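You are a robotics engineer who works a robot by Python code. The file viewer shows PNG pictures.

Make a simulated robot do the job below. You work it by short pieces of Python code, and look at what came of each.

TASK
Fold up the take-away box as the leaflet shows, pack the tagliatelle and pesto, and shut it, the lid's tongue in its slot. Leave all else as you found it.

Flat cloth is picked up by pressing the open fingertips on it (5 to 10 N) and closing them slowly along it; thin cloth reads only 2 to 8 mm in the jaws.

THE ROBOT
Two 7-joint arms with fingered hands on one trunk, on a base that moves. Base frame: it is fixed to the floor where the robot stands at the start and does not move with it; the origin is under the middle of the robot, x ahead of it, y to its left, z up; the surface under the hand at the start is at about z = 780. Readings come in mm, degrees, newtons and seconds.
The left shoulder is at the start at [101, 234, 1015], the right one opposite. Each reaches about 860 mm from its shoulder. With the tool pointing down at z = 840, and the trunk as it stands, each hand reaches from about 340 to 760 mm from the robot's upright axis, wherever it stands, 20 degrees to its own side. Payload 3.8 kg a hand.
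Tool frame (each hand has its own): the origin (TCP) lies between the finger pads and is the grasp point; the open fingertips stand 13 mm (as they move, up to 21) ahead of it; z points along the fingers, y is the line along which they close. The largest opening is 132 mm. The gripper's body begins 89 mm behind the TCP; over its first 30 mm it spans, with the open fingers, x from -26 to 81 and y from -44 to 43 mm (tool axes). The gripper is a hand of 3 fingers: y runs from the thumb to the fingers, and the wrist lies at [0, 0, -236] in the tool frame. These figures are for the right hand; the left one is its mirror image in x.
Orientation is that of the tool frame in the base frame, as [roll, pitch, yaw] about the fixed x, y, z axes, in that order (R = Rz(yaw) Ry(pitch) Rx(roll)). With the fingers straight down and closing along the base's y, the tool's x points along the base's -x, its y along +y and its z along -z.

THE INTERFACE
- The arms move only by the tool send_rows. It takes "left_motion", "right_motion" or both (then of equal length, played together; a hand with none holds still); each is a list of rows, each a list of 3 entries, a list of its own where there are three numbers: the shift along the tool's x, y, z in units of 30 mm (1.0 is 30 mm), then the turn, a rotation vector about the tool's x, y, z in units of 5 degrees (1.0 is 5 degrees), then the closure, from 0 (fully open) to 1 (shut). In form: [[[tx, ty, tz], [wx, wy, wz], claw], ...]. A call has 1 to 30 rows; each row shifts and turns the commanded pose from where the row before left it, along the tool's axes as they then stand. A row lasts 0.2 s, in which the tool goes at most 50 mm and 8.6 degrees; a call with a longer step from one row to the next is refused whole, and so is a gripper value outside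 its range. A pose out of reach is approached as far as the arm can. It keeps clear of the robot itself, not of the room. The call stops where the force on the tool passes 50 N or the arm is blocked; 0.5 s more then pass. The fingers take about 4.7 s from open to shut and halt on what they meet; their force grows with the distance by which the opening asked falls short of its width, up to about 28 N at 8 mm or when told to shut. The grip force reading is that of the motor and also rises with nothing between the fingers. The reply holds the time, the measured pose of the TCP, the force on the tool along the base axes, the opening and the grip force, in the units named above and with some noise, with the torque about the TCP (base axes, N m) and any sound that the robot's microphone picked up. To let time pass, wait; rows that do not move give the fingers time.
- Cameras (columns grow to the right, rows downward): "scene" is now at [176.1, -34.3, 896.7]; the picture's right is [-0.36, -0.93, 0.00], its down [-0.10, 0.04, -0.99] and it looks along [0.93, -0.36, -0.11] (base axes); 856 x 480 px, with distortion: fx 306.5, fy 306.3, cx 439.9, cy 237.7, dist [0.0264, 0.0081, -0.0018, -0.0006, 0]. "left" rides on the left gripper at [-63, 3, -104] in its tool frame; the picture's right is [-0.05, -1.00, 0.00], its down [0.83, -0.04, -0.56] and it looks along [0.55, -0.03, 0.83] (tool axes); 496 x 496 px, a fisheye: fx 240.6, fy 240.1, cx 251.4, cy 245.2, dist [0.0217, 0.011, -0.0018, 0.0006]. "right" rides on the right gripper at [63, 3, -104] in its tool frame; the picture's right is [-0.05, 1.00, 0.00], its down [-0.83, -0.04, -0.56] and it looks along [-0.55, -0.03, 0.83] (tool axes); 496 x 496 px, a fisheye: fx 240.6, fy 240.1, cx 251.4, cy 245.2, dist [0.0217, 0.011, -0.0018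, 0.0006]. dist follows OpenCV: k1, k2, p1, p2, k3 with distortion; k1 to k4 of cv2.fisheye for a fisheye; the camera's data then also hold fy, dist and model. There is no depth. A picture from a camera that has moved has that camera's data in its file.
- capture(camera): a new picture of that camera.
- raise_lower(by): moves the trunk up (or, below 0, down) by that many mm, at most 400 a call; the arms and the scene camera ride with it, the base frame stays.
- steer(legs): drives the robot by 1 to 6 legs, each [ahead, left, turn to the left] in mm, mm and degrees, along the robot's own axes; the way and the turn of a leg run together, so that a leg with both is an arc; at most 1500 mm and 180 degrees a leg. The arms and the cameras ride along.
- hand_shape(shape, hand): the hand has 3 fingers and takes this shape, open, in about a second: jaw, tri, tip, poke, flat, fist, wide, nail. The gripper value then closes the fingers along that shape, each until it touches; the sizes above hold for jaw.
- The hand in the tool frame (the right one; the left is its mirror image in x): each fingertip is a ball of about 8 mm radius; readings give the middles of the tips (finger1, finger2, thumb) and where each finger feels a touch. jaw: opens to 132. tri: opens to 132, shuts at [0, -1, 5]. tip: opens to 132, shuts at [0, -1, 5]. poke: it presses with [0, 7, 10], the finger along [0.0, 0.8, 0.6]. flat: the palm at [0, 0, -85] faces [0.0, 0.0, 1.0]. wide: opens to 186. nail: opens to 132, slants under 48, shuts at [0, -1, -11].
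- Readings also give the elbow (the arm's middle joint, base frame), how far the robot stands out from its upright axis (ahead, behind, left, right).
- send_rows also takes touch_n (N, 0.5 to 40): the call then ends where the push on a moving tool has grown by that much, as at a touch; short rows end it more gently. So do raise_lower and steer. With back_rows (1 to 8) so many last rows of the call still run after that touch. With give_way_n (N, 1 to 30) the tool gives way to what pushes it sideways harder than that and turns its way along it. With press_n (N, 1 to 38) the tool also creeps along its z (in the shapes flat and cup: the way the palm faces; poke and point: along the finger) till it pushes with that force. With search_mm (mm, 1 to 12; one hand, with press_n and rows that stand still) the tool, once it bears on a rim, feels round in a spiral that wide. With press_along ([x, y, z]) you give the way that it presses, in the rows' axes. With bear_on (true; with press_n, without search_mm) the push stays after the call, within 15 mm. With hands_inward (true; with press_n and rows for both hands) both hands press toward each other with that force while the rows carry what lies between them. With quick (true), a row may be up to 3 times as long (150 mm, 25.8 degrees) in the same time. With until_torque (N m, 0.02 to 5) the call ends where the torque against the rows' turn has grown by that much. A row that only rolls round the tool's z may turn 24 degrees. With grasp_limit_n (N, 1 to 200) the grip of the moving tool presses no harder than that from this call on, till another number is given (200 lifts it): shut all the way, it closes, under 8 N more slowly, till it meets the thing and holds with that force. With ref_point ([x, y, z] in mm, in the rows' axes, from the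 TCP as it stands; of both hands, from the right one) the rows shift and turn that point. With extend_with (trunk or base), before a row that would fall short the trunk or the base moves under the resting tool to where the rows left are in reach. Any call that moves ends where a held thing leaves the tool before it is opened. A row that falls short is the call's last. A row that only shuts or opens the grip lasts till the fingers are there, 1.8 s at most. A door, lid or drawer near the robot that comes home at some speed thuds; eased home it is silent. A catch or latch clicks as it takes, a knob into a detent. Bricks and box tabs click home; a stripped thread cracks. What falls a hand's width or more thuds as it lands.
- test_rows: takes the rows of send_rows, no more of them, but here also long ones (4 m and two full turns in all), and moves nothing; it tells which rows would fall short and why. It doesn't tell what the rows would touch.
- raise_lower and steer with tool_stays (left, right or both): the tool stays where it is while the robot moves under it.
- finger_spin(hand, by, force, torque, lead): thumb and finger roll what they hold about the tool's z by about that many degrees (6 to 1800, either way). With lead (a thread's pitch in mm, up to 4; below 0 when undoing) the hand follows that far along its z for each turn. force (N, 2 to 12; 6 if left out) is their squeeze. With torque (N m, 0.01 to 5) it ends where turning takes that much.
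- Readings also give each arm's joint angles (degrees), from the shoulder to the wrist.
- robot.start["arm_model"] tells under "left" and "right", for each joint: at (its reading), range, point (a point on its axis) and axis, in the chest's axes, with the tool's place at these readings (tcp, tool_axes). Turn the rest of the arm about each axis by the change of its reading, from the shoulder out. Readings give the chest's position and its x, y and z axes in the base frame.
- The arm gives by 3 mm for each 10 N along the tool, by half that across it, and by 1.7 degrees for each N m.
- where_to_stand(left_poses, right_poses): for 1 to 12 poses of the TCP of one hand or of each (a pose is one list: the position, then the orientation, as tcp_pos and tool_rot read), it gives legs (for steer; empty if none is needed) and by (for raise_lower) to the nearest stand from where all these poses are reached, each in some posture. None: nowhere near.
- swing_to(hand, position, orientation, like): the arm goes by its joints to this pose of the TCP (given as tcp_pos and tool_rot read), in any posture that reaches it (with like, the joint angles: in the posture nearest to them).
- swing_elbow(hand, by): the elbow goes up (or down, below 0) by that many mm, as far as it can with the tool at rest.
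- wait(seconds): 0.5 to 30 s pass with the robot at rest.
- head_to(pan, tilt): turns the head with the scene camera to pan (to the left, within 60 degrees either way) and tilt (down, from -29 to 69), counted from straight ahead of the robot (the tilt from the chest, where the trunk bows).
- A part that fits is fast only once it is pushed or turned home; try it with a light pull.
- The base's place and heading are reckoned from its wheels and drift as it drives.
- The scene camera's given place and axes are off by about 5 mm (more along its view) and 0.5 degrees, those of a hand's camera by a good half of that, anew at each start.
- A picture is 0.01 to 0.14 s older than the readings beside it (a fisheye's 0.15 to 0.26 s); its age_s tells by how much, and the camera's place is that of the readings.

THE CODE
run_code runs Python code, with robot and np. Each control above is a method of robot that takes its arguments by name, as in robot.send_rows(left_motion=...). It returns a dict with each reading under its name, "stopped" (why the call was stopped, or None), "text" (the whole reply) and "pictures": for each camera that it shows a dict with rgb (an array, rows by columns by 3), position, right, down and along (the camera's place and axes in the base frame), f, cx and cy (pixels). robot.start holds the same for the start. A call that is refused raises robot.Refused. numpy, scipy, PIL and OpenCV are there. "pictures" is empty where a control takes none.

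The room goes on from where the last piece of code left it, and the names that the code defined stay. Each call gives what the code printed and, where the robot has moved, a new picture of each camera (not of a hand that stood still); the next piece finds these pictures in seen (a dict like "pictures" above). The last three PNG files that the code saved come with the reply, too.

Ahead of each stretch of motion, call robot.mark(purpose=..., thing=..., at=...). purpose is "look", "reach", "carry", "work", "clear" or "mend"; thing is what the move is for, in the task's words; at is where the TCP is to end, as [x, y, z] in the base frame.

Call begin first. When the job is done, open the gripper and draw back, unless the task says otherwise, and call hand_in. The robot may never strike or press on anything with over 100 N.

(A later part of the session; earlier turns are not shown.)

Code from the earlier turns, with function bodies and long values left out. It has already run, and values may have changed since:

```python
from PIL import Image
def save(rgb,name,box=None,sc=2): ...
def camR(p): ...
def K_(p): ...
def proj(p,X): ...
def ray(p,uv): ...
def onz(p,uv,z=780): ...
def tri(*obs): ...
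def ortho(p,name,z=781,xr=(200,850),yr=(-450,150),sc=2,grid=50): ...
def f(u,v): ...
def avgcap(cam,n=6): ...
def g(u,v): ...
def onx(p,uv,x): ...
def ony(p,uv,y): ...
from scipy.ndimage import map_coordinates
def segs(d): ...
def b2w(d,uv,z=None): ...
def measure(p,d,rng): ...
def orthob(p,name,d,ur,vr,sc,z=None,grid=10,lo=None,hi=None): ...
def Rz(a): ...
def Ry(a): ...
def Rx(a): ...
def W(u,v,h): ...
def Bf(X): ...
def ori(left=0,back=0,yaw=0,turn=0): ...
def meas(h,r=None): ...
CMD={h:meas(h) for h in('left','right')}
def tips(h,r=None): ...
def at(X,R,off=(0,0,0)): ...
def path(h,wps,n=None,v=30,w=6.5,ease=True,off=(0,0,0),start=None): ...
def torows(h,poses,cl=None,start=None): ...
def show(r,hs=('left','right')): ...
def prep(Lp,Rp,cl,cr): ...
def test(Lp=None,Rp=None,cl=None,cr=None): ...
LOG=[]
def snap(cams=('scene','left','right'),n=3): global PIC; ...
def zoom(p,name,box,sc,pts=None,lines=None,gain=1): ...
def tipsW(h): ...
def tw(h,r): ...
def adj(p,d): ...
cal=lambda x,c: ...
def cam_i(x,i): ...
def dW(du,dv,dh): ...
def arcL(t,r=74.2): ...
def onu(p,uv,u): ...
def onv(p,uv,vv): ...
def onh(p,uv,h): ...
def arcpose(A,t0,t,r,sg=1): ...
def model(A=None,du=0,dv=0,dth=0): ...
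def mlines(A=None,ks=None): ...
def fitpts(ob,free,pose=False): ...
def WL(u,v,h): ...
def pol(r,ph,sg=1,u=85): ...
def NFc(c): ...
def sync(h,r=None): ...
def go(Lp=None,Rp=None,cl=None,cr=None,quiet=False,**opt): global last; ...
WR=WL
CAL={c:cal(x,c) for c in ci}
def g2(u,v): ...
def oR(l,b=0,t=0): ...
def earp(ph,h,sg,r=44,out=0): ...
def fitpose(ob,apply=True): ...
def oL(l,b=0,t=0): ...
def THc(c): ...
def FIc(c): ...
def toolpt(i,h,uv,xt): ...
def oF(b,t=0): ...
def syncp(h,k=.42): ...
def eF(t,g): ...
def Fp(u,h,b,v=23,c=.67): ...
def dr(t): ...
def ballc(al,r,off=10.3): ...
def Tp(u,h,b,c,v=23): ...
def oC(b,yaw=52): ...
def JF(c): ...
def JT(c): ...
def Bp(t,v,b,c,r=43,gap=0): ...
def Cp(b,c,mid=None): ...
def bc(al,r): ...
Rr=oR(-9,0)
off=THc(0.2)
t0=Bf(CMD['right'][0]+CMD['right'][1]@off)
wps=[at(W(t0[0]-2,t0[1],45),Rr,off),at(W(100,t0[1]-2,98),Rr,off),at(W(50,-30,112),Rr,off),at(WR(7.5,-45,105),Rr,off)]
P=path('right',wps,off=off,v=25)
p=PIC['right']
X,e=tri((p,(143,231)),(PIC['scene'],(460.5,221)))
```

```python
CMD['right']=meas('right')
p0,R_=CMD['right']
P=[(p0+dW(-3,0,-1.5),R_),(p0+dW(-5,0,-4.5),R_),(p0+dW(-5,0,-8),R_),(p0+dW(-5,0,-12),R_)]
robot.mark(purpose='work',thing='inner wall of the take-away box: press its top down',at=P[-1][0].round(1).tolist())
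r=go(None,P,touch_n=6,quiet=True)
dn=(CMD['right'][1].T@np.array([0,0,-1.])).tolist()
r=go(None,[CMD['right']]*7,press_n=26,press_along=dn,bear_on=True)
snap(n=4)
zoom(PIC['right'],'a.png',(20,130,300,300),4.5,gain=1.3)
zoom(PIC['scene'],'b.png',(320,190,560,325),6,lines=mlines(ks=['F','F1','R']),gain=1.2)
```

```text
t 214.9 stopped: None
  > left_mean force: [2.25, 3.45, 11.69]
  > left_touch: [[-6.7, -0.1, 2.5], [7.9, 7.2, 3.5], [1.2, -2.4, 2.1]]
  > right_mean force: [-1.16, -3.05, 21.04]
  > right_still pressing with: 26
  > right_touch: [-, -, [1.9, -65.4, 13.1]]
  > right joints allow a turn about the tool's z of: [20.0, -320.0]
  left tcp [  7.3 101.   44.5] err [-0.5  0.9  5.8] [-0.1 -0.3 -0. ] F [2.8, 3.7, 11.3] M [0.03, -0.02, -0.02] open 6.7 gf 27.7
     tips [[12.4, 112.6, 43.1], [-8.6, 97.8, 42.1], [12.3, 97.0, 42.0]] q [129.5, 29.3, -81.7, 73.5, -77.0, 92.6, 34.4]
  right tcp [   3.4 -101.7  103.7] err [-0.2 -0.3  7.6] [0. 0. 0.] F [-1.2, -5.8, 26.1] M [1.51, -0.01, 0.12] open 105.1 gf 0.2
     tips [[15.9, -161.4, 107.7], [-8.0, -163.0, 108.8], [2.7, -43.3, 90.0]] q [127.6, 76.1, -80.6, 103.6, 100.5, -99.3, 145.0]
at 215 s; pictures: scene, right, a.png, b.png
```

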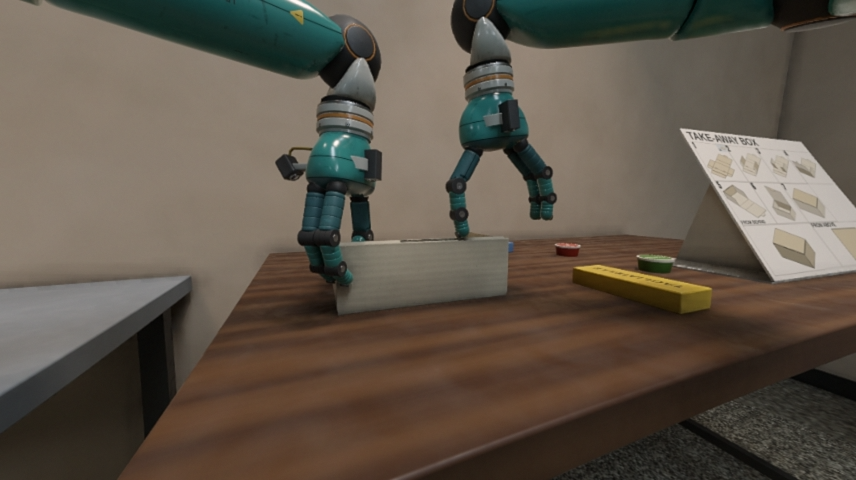

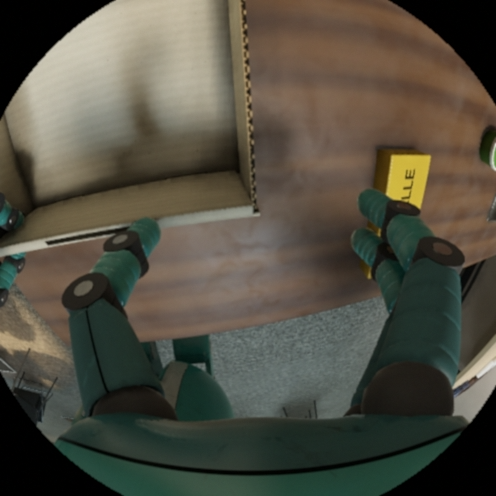

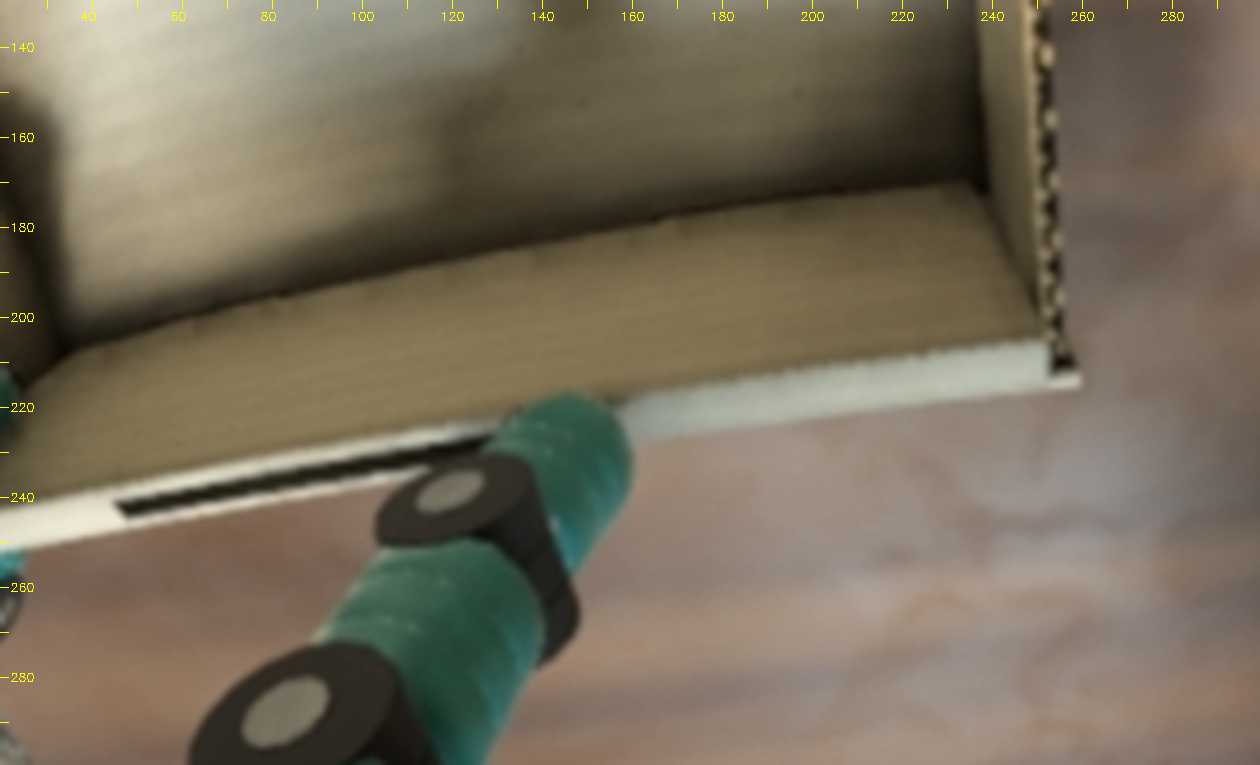

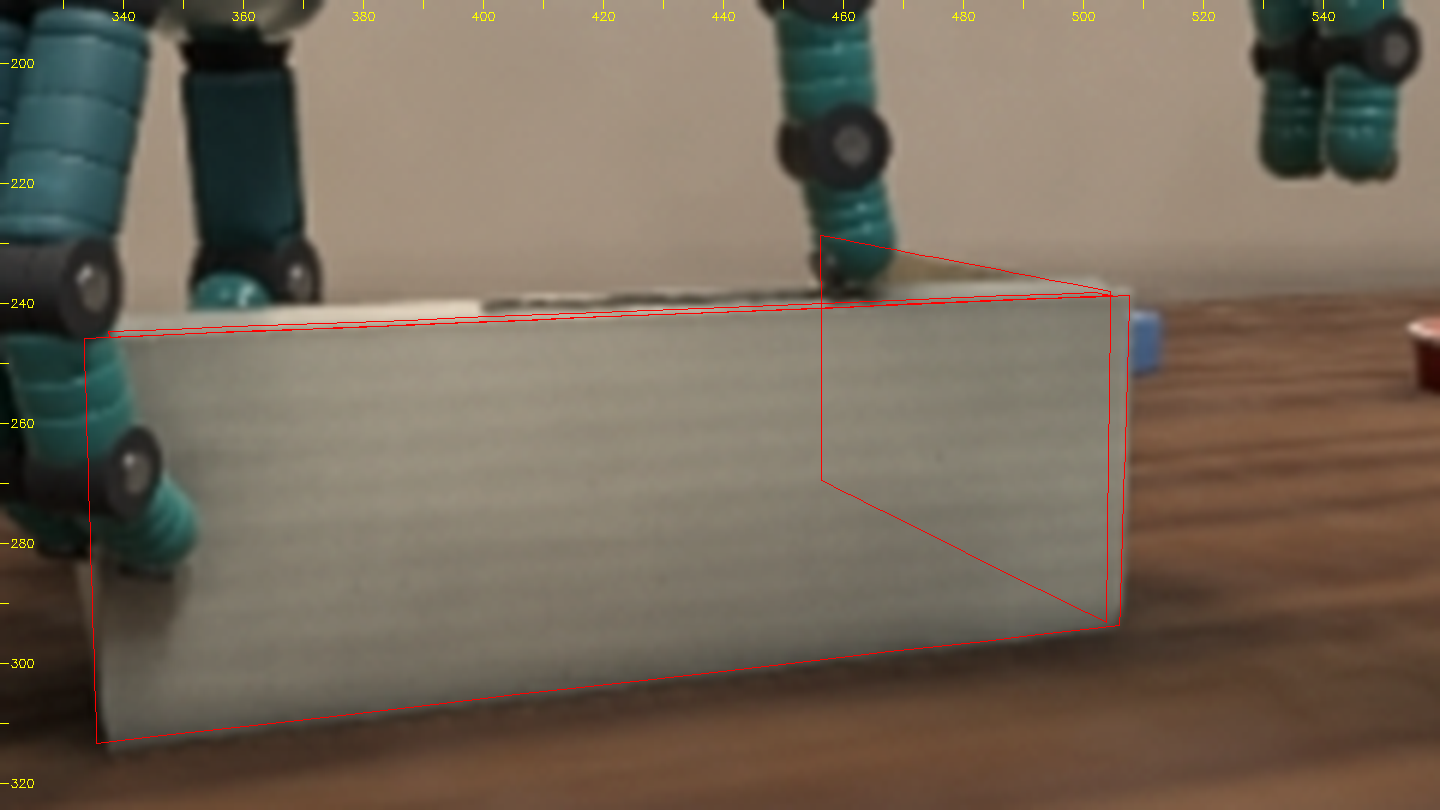

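```python
p0,R_=CMD['left']
tg=(p0+dW(1.0,0,2),R_)
robot.mark(purpose='work',thing='inner wall of the take-away box: ease the pinch so the tabs drop',at=tg[0].round(1).tolist())
r=go(path('left',[tg],n=3)+[tg]*3,None,cl=1.0,grasp_limit_n=7)
snap(n=4)
zoom(PIC['right'],'a.png',(20,130,300,300),4.5,gain=1.3)
zoom(PIC['scene'],'b.png',(320,190,560,325),6,lines=mlines(ks=['F','F1','R']),gain=1.2)
```

```text
t 216.2 stopped: None
  > left_mean force: [-0.95, 3.15, 6.69]
  > left_touch: [[-5.8, 1.4, 3.3], [7.4, 6.8, 2.1], [2.5, -2.7, 3.0]]
  > right_mean force: [-1.59, -6.92, 25.91]
  > right_still pressing with: 26
  > right_touch: [-, -, [2.3, -67.0, 13.2]]
  > left joints allow a turn about the tool's z of: [200.0, -140.0]
  left tcp [ 7.4 99.8 43.1] err [-1.4 -0.3  2.4] [ 0.  -0.1 -0. ] F [-1.8, 2.5, 5.0] M [-0.01, -0.02, -0.02] open 6.2 gf 7.2
     tips [[10.1, 112.2, 40.1], [-8.5, 96.6, 40.7], [13.6, 95.4, 39.8]] q [129.4, 29.2, -81.8, 73.3, -76.9, 92.7, 34.1]
  right tcp [   3.6 -103.3  102.8] err [ 0.  -1.9  6.7] [-0.1 -0.   0. ] F [-2.1, -8.4, 25.3] M [1.55, 0.01, 0.13] open 105.3 gf 0.1
     tips [[16.1, -163.0, 106.9], [-7.8, -164.6, 108.0], [3.3, -44.4, 89.6]] q [127.6, 76.2, -80.7, 103.6, 100.5, -99.4, 145.0]
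at 216 s; pictures: scene, a.png, b.png
```

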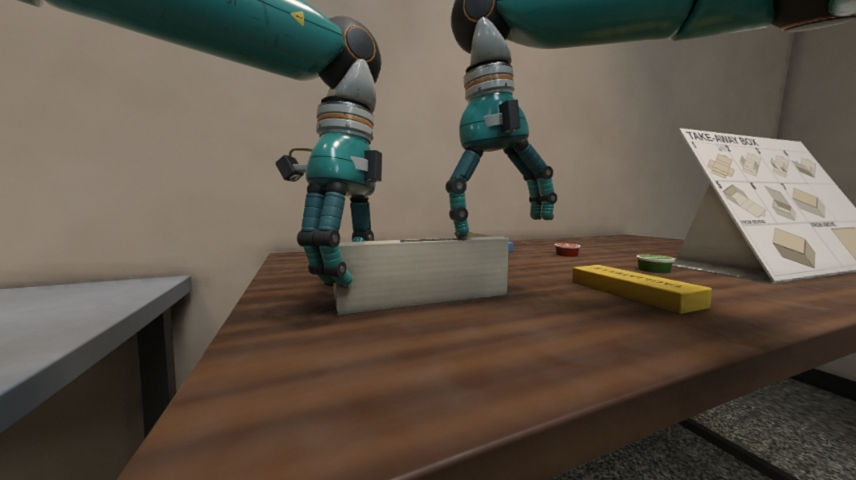

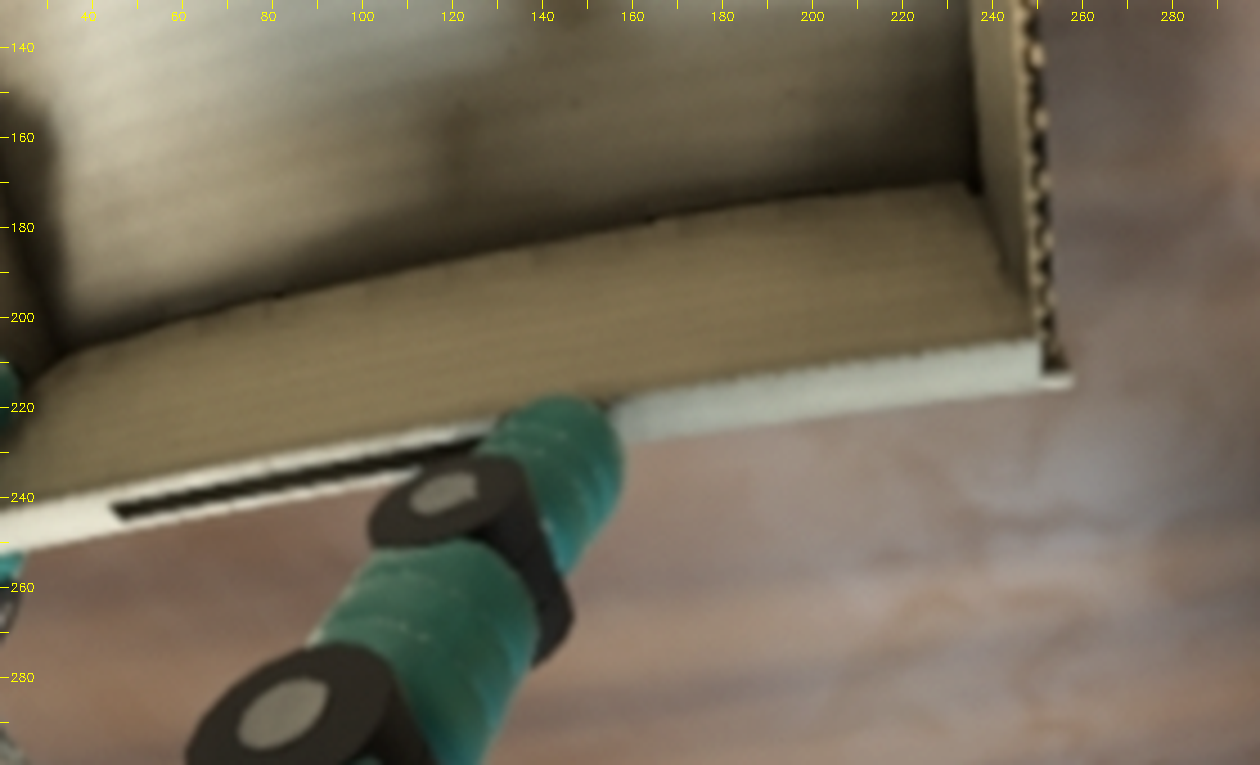

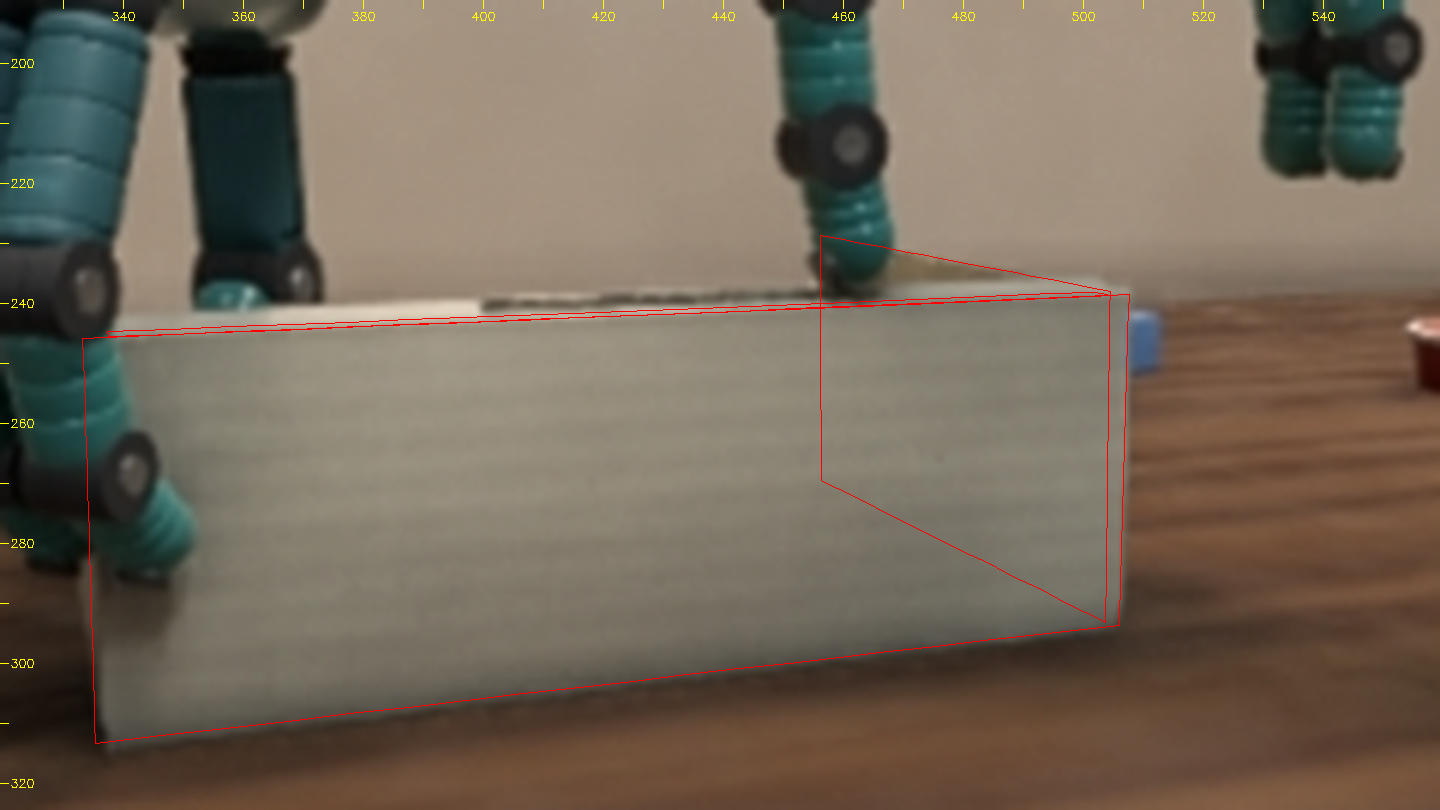

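```python
for i,(r_,raw) in enumerate(LOG):
    if i>len(LOG)-22: print(i,r_['time'],Bf(r_['right_tcp_pos']).round(1),r_['right_tool_rot'],list(raw))
```

```text
32 157.6 [125.2 -62.   20.2] [175.0, 2.7, -0.6] ['scene', 'left', 'right']
33 167.2 [125.1 -62.8  21.4] [174.9, 2.6, -0.7] ['scene', 'left', 'right']
34 172.1 [125.1 -63.1  21.9] [175.1, 2.7, -0.8] ['scene', 'left', 'right']
35 174.8 [125.  -62.7  21.7] [175.0, 2.6, -0.7] ['scene', 'left', 'right']
36 179.3 [125.3 -62.   21.3] [174.7, 2.4, -1.2] ['scene', 'left', 'right']
37 183.8 [125.3 -62.2  21.5] [175.3, 2.6, -0.6] ['scene', 'left', 'right']
38 188.0 [125.3 -62.1  21.5] [175.3, 2.6, -0.6] ['scene', 'left', 'right']
39 190.7 [126.2 -61.6  22.1] [175.1, 2.5, -1.0] ['scene', 'left', 'right']
40 193.2 [126.2 -61.5  21.9] [175.1, 2.5, -1.0] ['scene', 'left', 'right']
41 195.5 [126.1 -61.7  21.7] [175.0, 2.5, -1.0] ['scene', 'left', 'right']
42 198.4 [126.2 -61.8  21.8] [175.1, 2.7, -0.8] ['scene', 'left', 'right']
43 203.1 [125.2 -61.7  21.4] [175.3, 2.6, -0.8] ['scene', 'left', 'right']
44 204.4 [125.1 -61.9  21.4] [175.1, 2.6, -0.8] ['scene', 'left', 'right']
45 204.4 [125.1 -61.9  21.4] [175.1, 2.6, -0.8] ['scene', 'left', 'right']
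46 206.5 [125.1 -61.8  21.6] [175.1, 2.6, -0.8] ['scene', 'left', 'right']
47 206.5 [125.1 -61.8  21.6] [175.1, 2.6, -0.8] ['scene', 'left', 'right']
48 207.9 [124.9 -61.6  21.5] [175.1, 2.7, -0.7] ['scene', 'left', 'right']
49 209.3 [124.7 -61.7  21.7] [175.0, 2.7, -0.8] ['scene', 'left', 'right']
50 211.8 [  10.  -103.9  116.9] [168.1, 0.7, 0.1] ['scene', 'left', 'right']
51 214.9 [   3.4 -101.7  103.7] [171.0, 0.2, 0.4] ['scene', 'left', 'right']
52 216.2 [   3.6 -103.3  102.8] [170.9, 0.2, 0.4] ['scene', 'left', 'right']
at 216 s; pictures: none, as the robot has not moved
```

```python
ims=[]
for i in (32,40,42,47,48,49):
    p=adj(LOG[i][1]['right'],CAL['right'])
    ls=[(W(6.8,-25,2.4),W(6.8,-33,2.4)),(W(6.8,-84,2.4),W(6.8,-92,2.4))]
    zoom(p,'t.png',(215,318,315,348),10,gain=1.8,lines=ls); ims.append(np.array(Image.open('t.png')))
Image.fromarray(np.vstack(ims[:3])).save('a.png');Image.fromarray(np.vstack(ims[3:])).save('b.png')
ims=[]
for i in (32,40,42,47,48,49):
    p=adj(LOG[i][1]['right'],CAL['right'])
    zoom(p,'t.png',(315,130,355,170),8,gain=1.3,pts=[W(161,-106.8,2.4)]); ims.append(np.array(Image.open('t.png')))
import os; os.remove('t.png')
Image.fromarray(np.vstack([np.hstack(ims[:3]),np.hstack(ims[3:])])).save('c.png')
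```

```text
at 216 s; pictures: a.png, b.png, c.png
```

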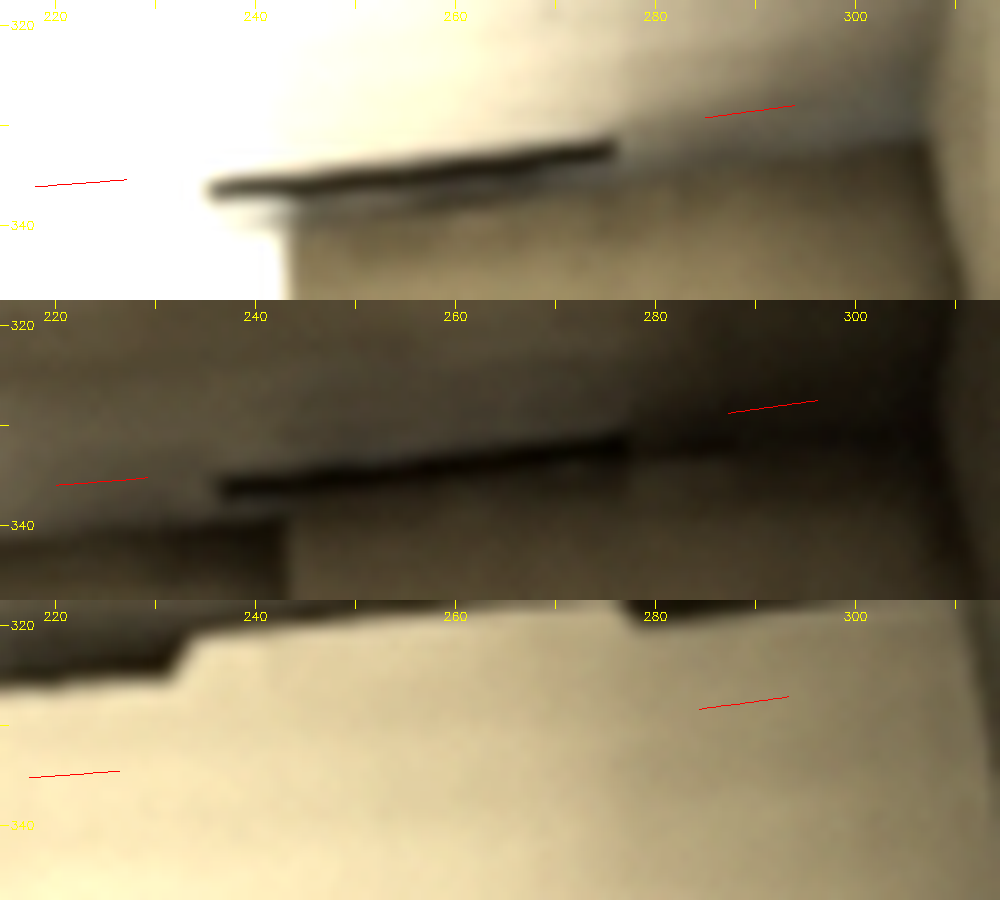

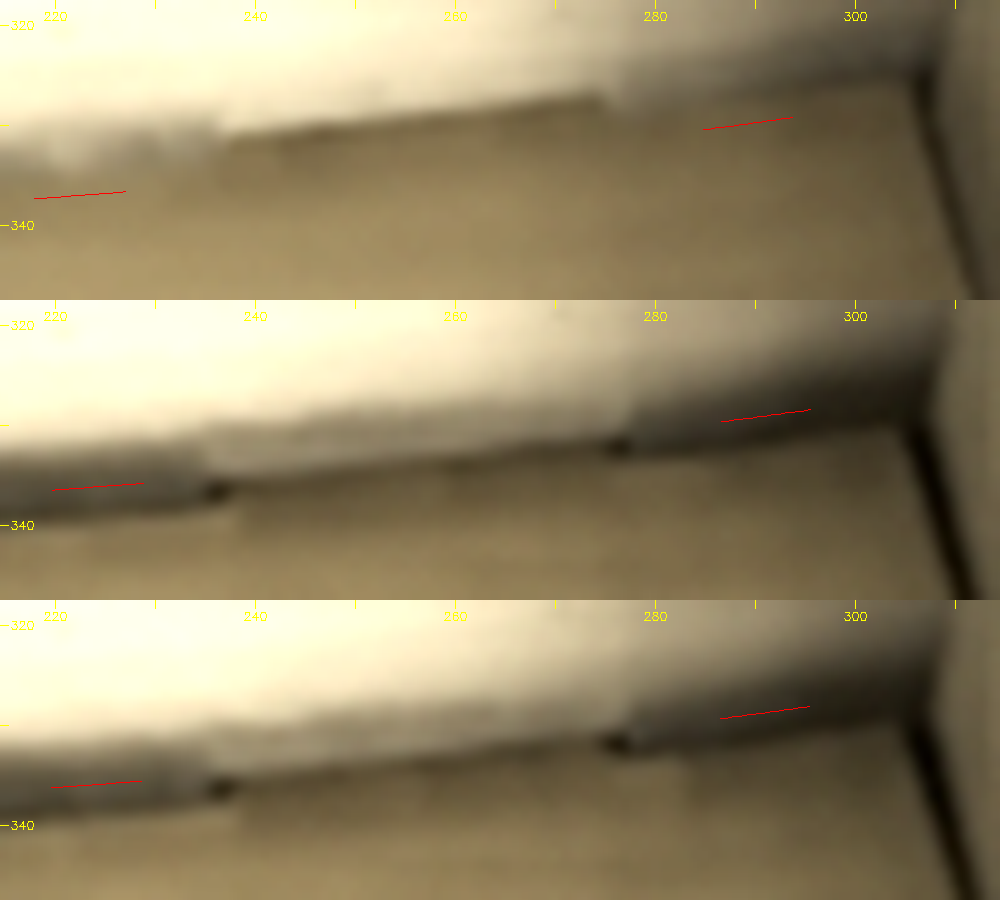

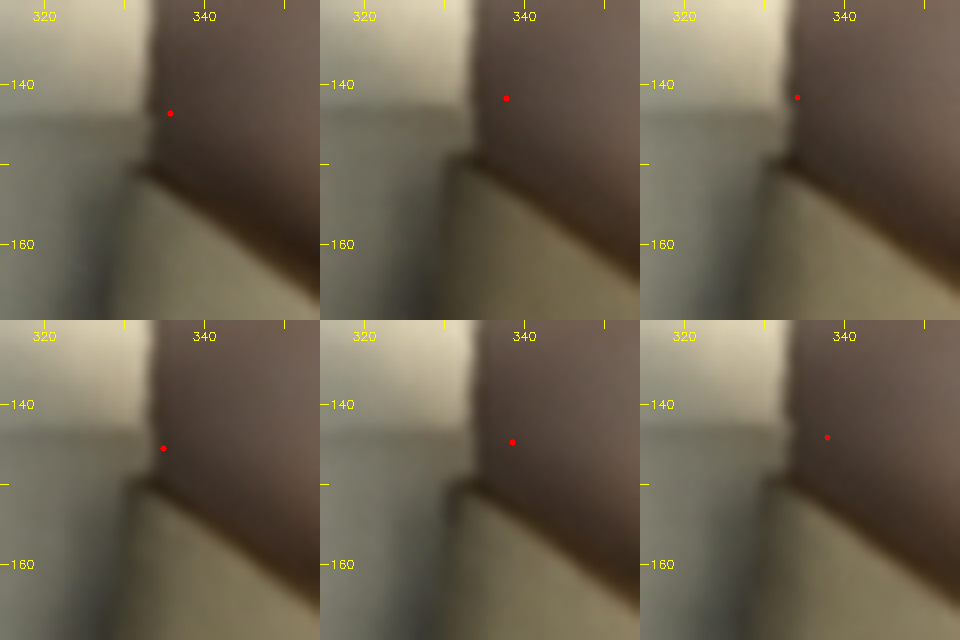

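```python
np.set_printoptions(linewidth=200)
def prof(i,c0,c1):
    g=(LOG[i][1]['right']['rgb'].astype(float)/255)**2.2
    cs=np.arange(c0,c1,.5); out=[]
    for d in np.arange(-4,7.1,.5):
        out.append(map_coordinates(g[...,1],[334.5-(cs-256)*.108+d,cs],order=3).mean())
    return np.array(out)*1000
print(np.arange(-4,7.1,.5))
for i in (32,33,40,48,49): print(i,prof(i,246,270).round(0))
for i in (32,48,49): print(i,prof(i,235.5,237.5).round(0))
for i in (32,48,49): print(i,prof(i,225,232).round(0))
snap(n=8)
zoom(PIC['right'],'a.png',(140,160,260,220),10,gain=1.8)
zoom(PIC['left'],'b.png',(200,230,330,380),7,gain=1.8)
zoom(PIC['right'],'c.png',(0,175,120,260),10,gain=1.8)
```

```text
[-4.  -3.5 -3.  -2.5 -2.  -1.5 -1.  -0.5  0.   0.5  1.   1.5  2.   2.5  3.   3.5  4.   4.5  5.   5.5  6.   6.5  7. ]
32 [258. 256. 251. 234. 194. 136.  77.  34.  11.   4.   5.  10.  15.  19.  20.  19.  20.  24.  29.  33.  36.  37.  38.]
33 [279. 277. 272. 255. 215. 154.  90.  41.  14.   5.   6.  11.  17.  21.  22.  22.  23.  27.  32.  37.  41.  43.  45.]
40 [12. 12. 11. 10.  8.  5.  2.  1.  0.  0.  1.  1.  2.  3.  4.  4.  5.  6.  7.  7.  8.  9. 10.]
48 [64. 63. 61. 57. 49. 37. 27. 21. 18. 18. 20. 23. 25. 26. 28. 29. 30. 33. 35. 39. 43. 47. 50.]
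49 [64. 63. 60. 54. 43. 32. 23. 19. 18. 19. 22. 24. 26. 27. 29. 30. 32. 35. 38. 41. 45. 49. 52.]
32 [451. 454. 443. 400. 321. 227. 144.  90.  77. 104. 162. 229. 287. 322. 335. 341. 353. 374. 400. 424. 437. 444. 446.]
48 [77. 74. 69. 59. 44. 29. 16.  8.  5.  7. 12. 22. 35. 46. 53. 55. 53. 52. 53. 54. 56. 58. 61.]
49 [79. 73. 67. 57. 42. 26. 15.  8.  7. 10. 18. 29. 41. 51. 55. 56. 54. 52. 53. 55. 58. 60. 63.]
32 [488. 483. 481. 482. 484. 487. 488. 486. 480. 473. 463. 453. 441. 431. 422. 418. 420. 428. 440. 451. 462. 471. 478.]
48 [43. 35. 30. 26. 24. 22. 21. 19. 17. 16. 18. 24. 33. 43. 48. 50. 51. 51. 51. 53. 56. 59. 63.]
49 [44. 37. 31. 27. 24. 22. 21. 18. 17. 17. 21. 29. 39. 48. 51. 52. 53. 53. 54. 55. 57. 61. 65.]
at 216 s; pictures: a.png, b.png, c.png
```

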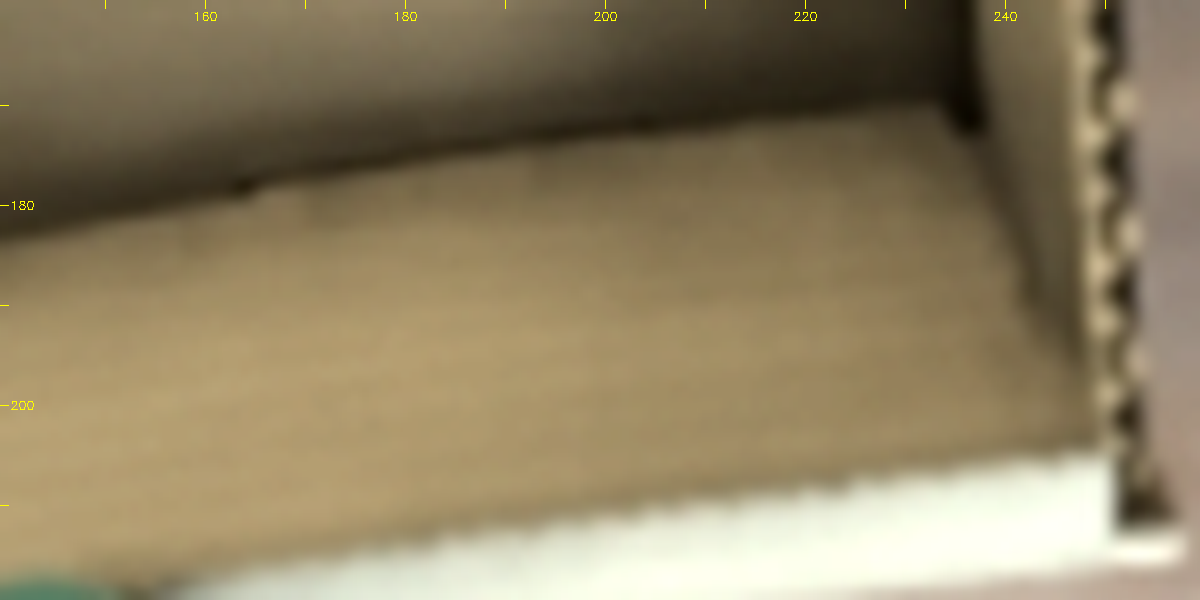

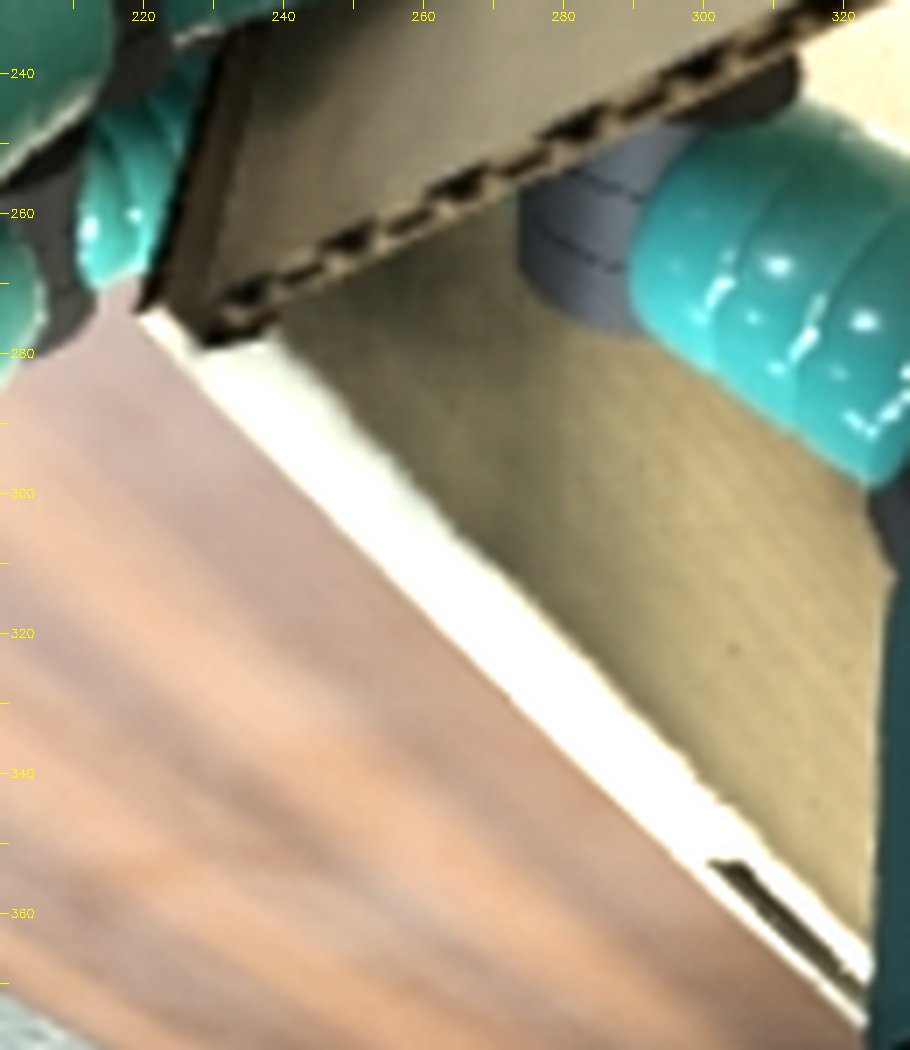

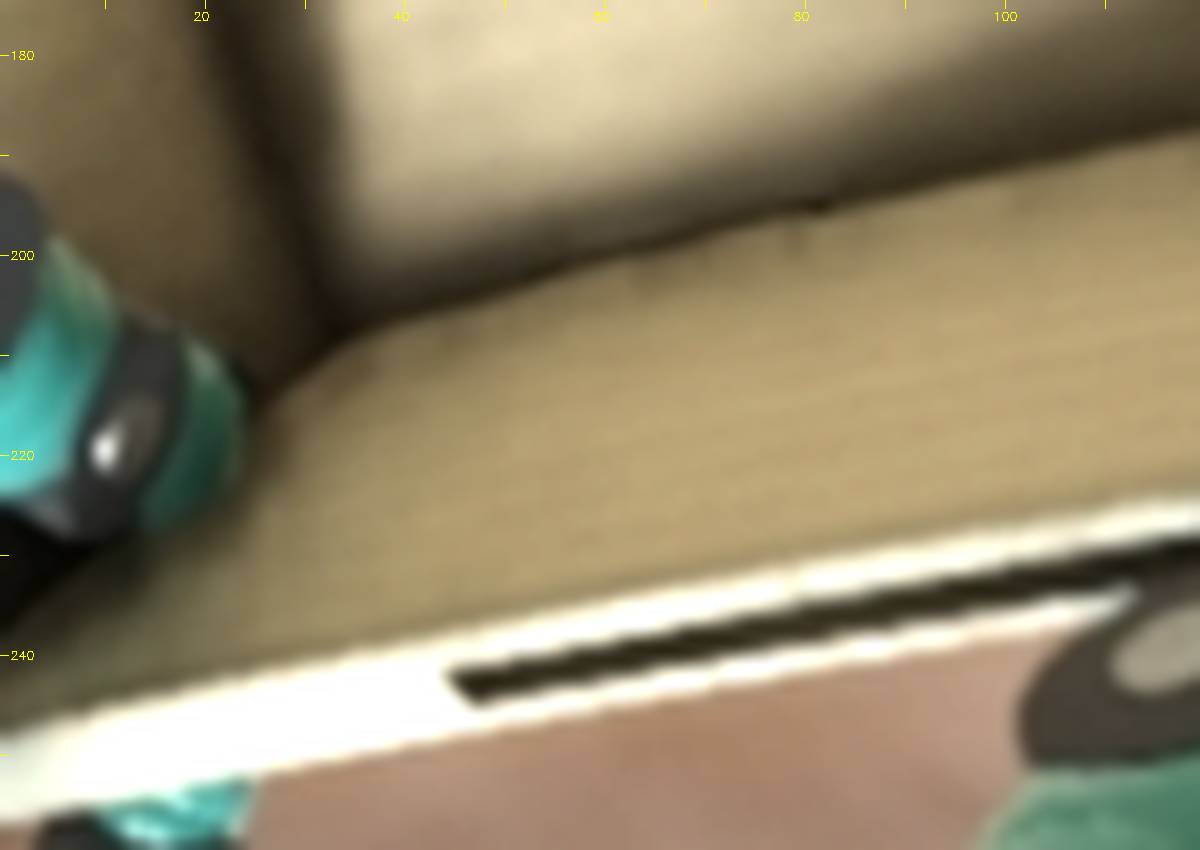

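```python
ims=[]
for i in range(42,54):
    g=(LOG[i][1]['scene']['rgb'].astype(float)/255)**2.2
    out=[]
    for c0,c1,r0 in ((376,392,241.),(484,498,236.6)):
        cs=np.arange(c0,c1,.5); ds=np.arange(-5,9,.25)
        pr=np.array([map_coordinates(g[...,1],[r0-(cs-cs.mean())*.04+d,cs],order=3).mean() for d in ds])
        gr=np.gradient(pr)
        def cen(w):
            k=w.argmax(); s=slice(max(k-4,0),k+5); ww=np.clip(w[s],0,None)**2; return (ds[s]*ww).sum()/ww.sum()
        out+= [round(cen(gr),2),round(cen(-gr),2),round(cen(-gr)-cen(gr),2),round(pr.max(),3)]
    print(i,LOG[i][0]['time'],[float(x) for x in out])
    im=Image.fromarray(LOG[i][1]['scene']['rgb'].astype(np.uint8)).crop((440,226,520,250)).resize((640,192),Image.LANCZOS); ims.append(np.array(im))
Image.fromarray(np.hstack([np.vstack(ims[:6]),np.vstack(ims[6:])])).save('a.png')
p=PIC['right']; g=(p['rgb'].astype(float)/255)**2.2
vs=np.arange(100,-105,-.25); us=np.arange(14,-8,-.25)
U,V=np.meshgrid(us,vs,indexing='ij')
uv=proj(p,np.array([W(a,b,2.4) for a,b in zip(U.ravel(),V.ravel())]))
im=map_coordinates(g[...,1],[uv[:,1],uv[:,0]],order=3).reshape(U.shape)
im=np.clip(np.log(np.clip(im,1e-3,None)/1e-3)/np.log(100),0,1)*255
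Image.fromarray(im.astype(np.uint8)).resize((1640,440),Image.BICUBIC).save('b.png')
```

```text
42 198.4 [0.01, 2.66, 2.65, 0.417, 0.22, 2.6, 2.38, 0.397]
43 203.1 [-0.1, 2.53, 2.63, 0.419, 0.13, 2.51, 2.38, 0.395]
44 204.4 [-0.14, 2.55, 2.69, 0.419, 0.13, 2.52, 2.39, 0.406]
45 204.4 [-0.16, 2.56, 2.72, 0.419, 0.13, 2.52, 2.38, 0.406]
46 206.5 [-0.34, 2.57, 2.91, 0.426, 0.01, 2.52, 2.52, 0.415]
47 206.5 [-0.35, 2.56, 2.91, 0.429, -0.02, 2.52, 2.54, 0.417]
48 207.9 [-0.7, 2.43, 3.13, 0.412, -0.33, 2.29, 2.62, 0.414]
49 209.3 [-0.37, 2.78, 3.15, 0.406, -0.08, 2.68, 2.76, 0.412]
50 211.8 [-1.43, 1.73, 3.17, 0.42, -0.92, 1.7, 2.63, 0.237]
51 214.9 [-0.69, 2.37, 3.06, 0.414, -0.23, 2.27, 2.5, 0.25]
52 216.2 [-0.76, 2.28, 3.04, 0.422, -0.29, 2.17, 2.46, 0.244]
53 216.2 [-0.76, 2.28, 3.05, 0.422, -0.31, 2.18, 2.48, 0.244]
at 216 s; pictures: a.png, b.png
```

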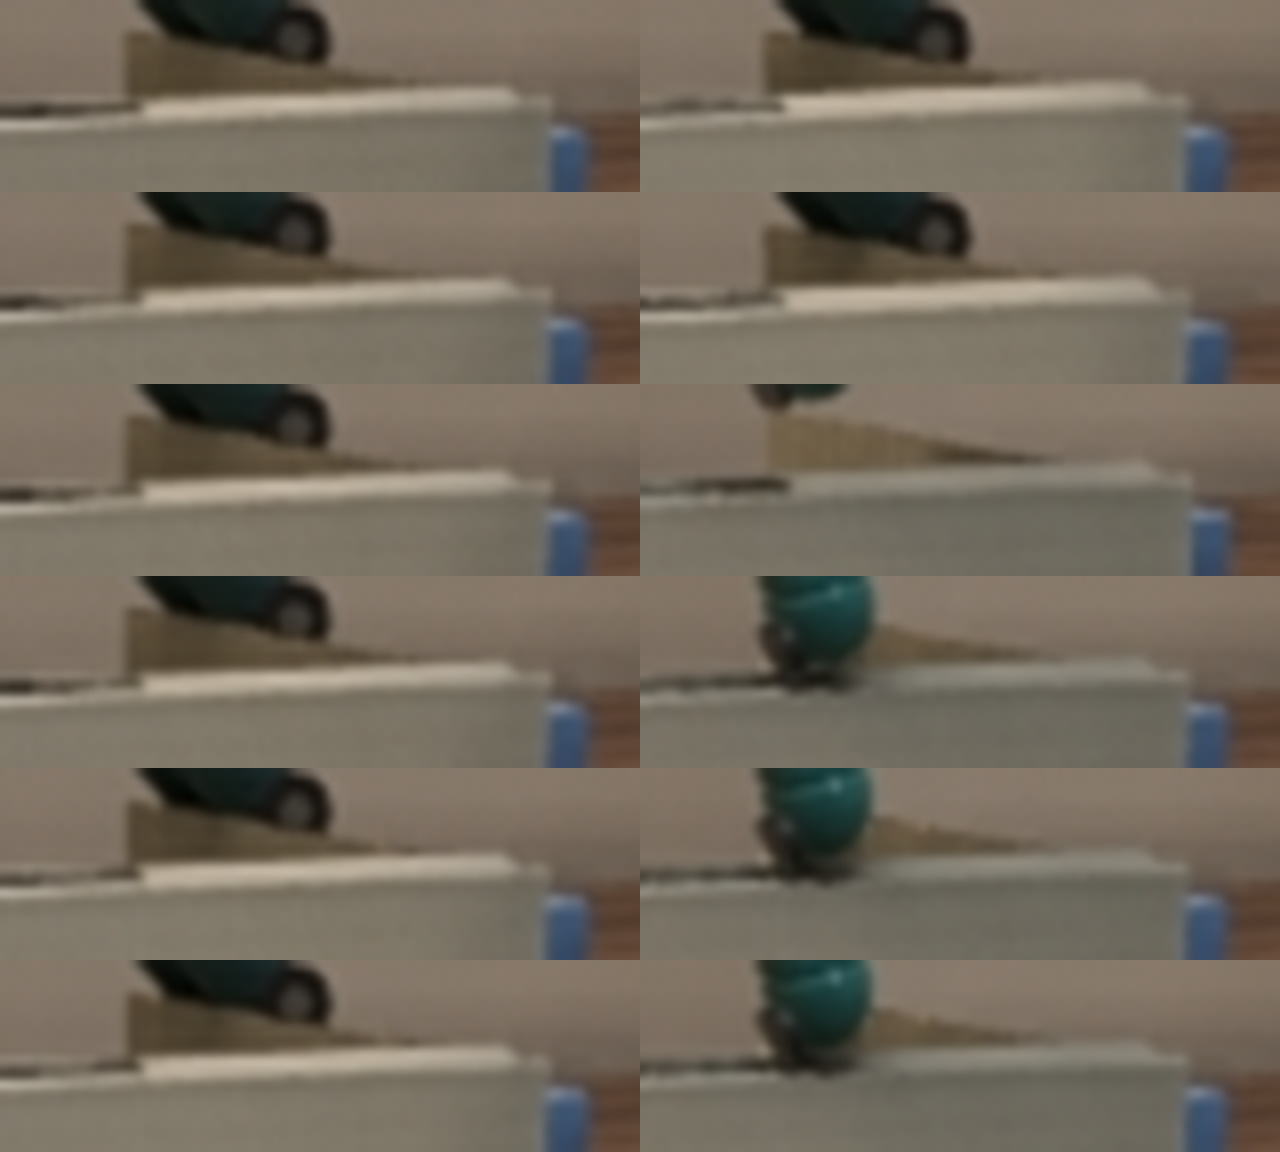

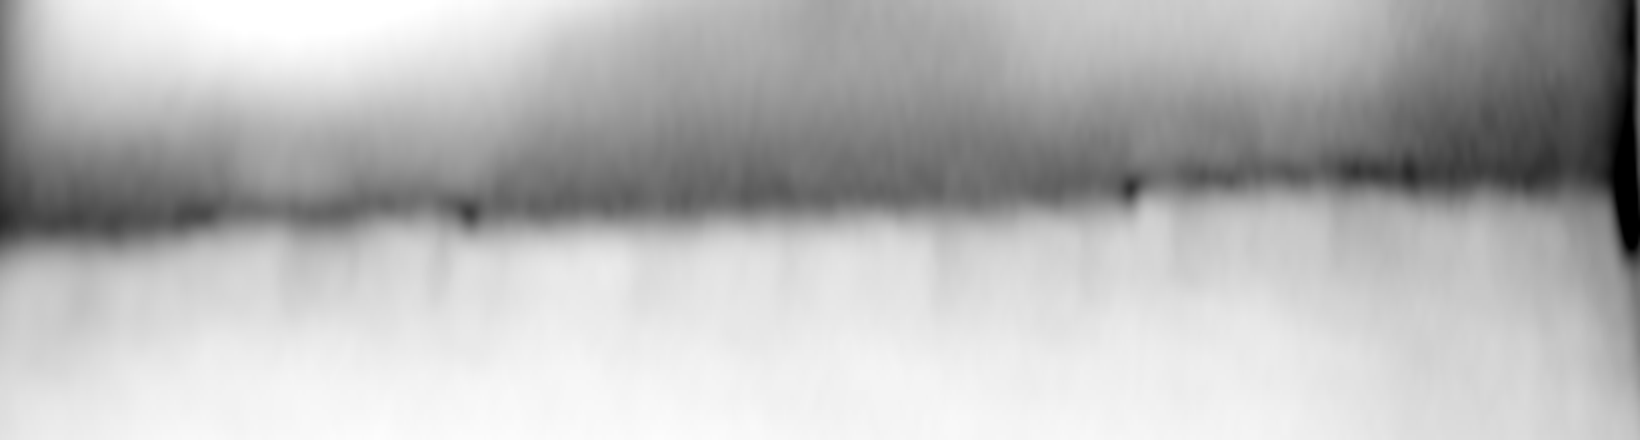

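```python
syncp('left')
robot.mark(purpose='reach',thing='inner wall of the take-away box, low at its tab',at=WL(1,60,19).round(1).tolist())
m_=meas('left')
r=go([(m_[0],CMD['left'][1])]*3,None,cl=0.78,grasp_limit_n=200,quiet=True)
print(r['left_opening'],tips('left').round(1).tolist())
P=path('left',[(WL(4,99,42),oC(-4,72)),(WL(1.5,82,31),oC(-1,87)),(WL(1.5,60,19),oC(0,90))],v=12,w=6)
r=go(P,None,cl=0.78,touch_n=10)
snap(n=4)
zoom(PIC['right'],'a.png',(0,130,300,300),4.5,gain=1.5)
zoom(PIC['scene'],'b.png',(320,190,560,325),6,gain=1.2)
```

```text
30.3 [[-2.2, 123.3, 39.3], [-18.9, 106.4, 41.1], [25.1, 87.7, 37.8]]
t 220.5 stopped: None
  > right_still pressing with: 26
  > right_touch: [-, -, [1.9, -67.8, 12.3]]
  > left joints allow a turn about the tool's z of: [250.0, -100.0]
  left tcp [-0.1 62.2 18.2] err [-1.6  2.2  0.4] [ 0.   0.3 -0.3] F [-0.3, 0.1, 0.3] M [-0.01, 0.01, 0.02] open 28.9 gf 0.1
     tips [[-21.6, 74.2, 14.1], [-22.9, 50.7, 13.9], [23.5, 62.5, 14.2]] q [129.3, 26.1, -84.3, 75.5, -79.9, 84.6, 76.2]
  right tcp [   3.1 -103.5  103.3] err [-0.5 -2.1  7.2] [0. 0. 0.] F [-2.1, -7.9, 26.2] M [1.55, -0.01, 0.11] open 105.4 gf 0.0
     tips [[15.6, -163.2, 107.3], [-8.3, -164.8, 108.4], [2.5, -43.4, 89.3]] q [127.6, 76.2, -80.6, 103.6, 100.5, -99.3, 145.0]
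at 220 s; pictures: scene, left, a.png, b.png
```

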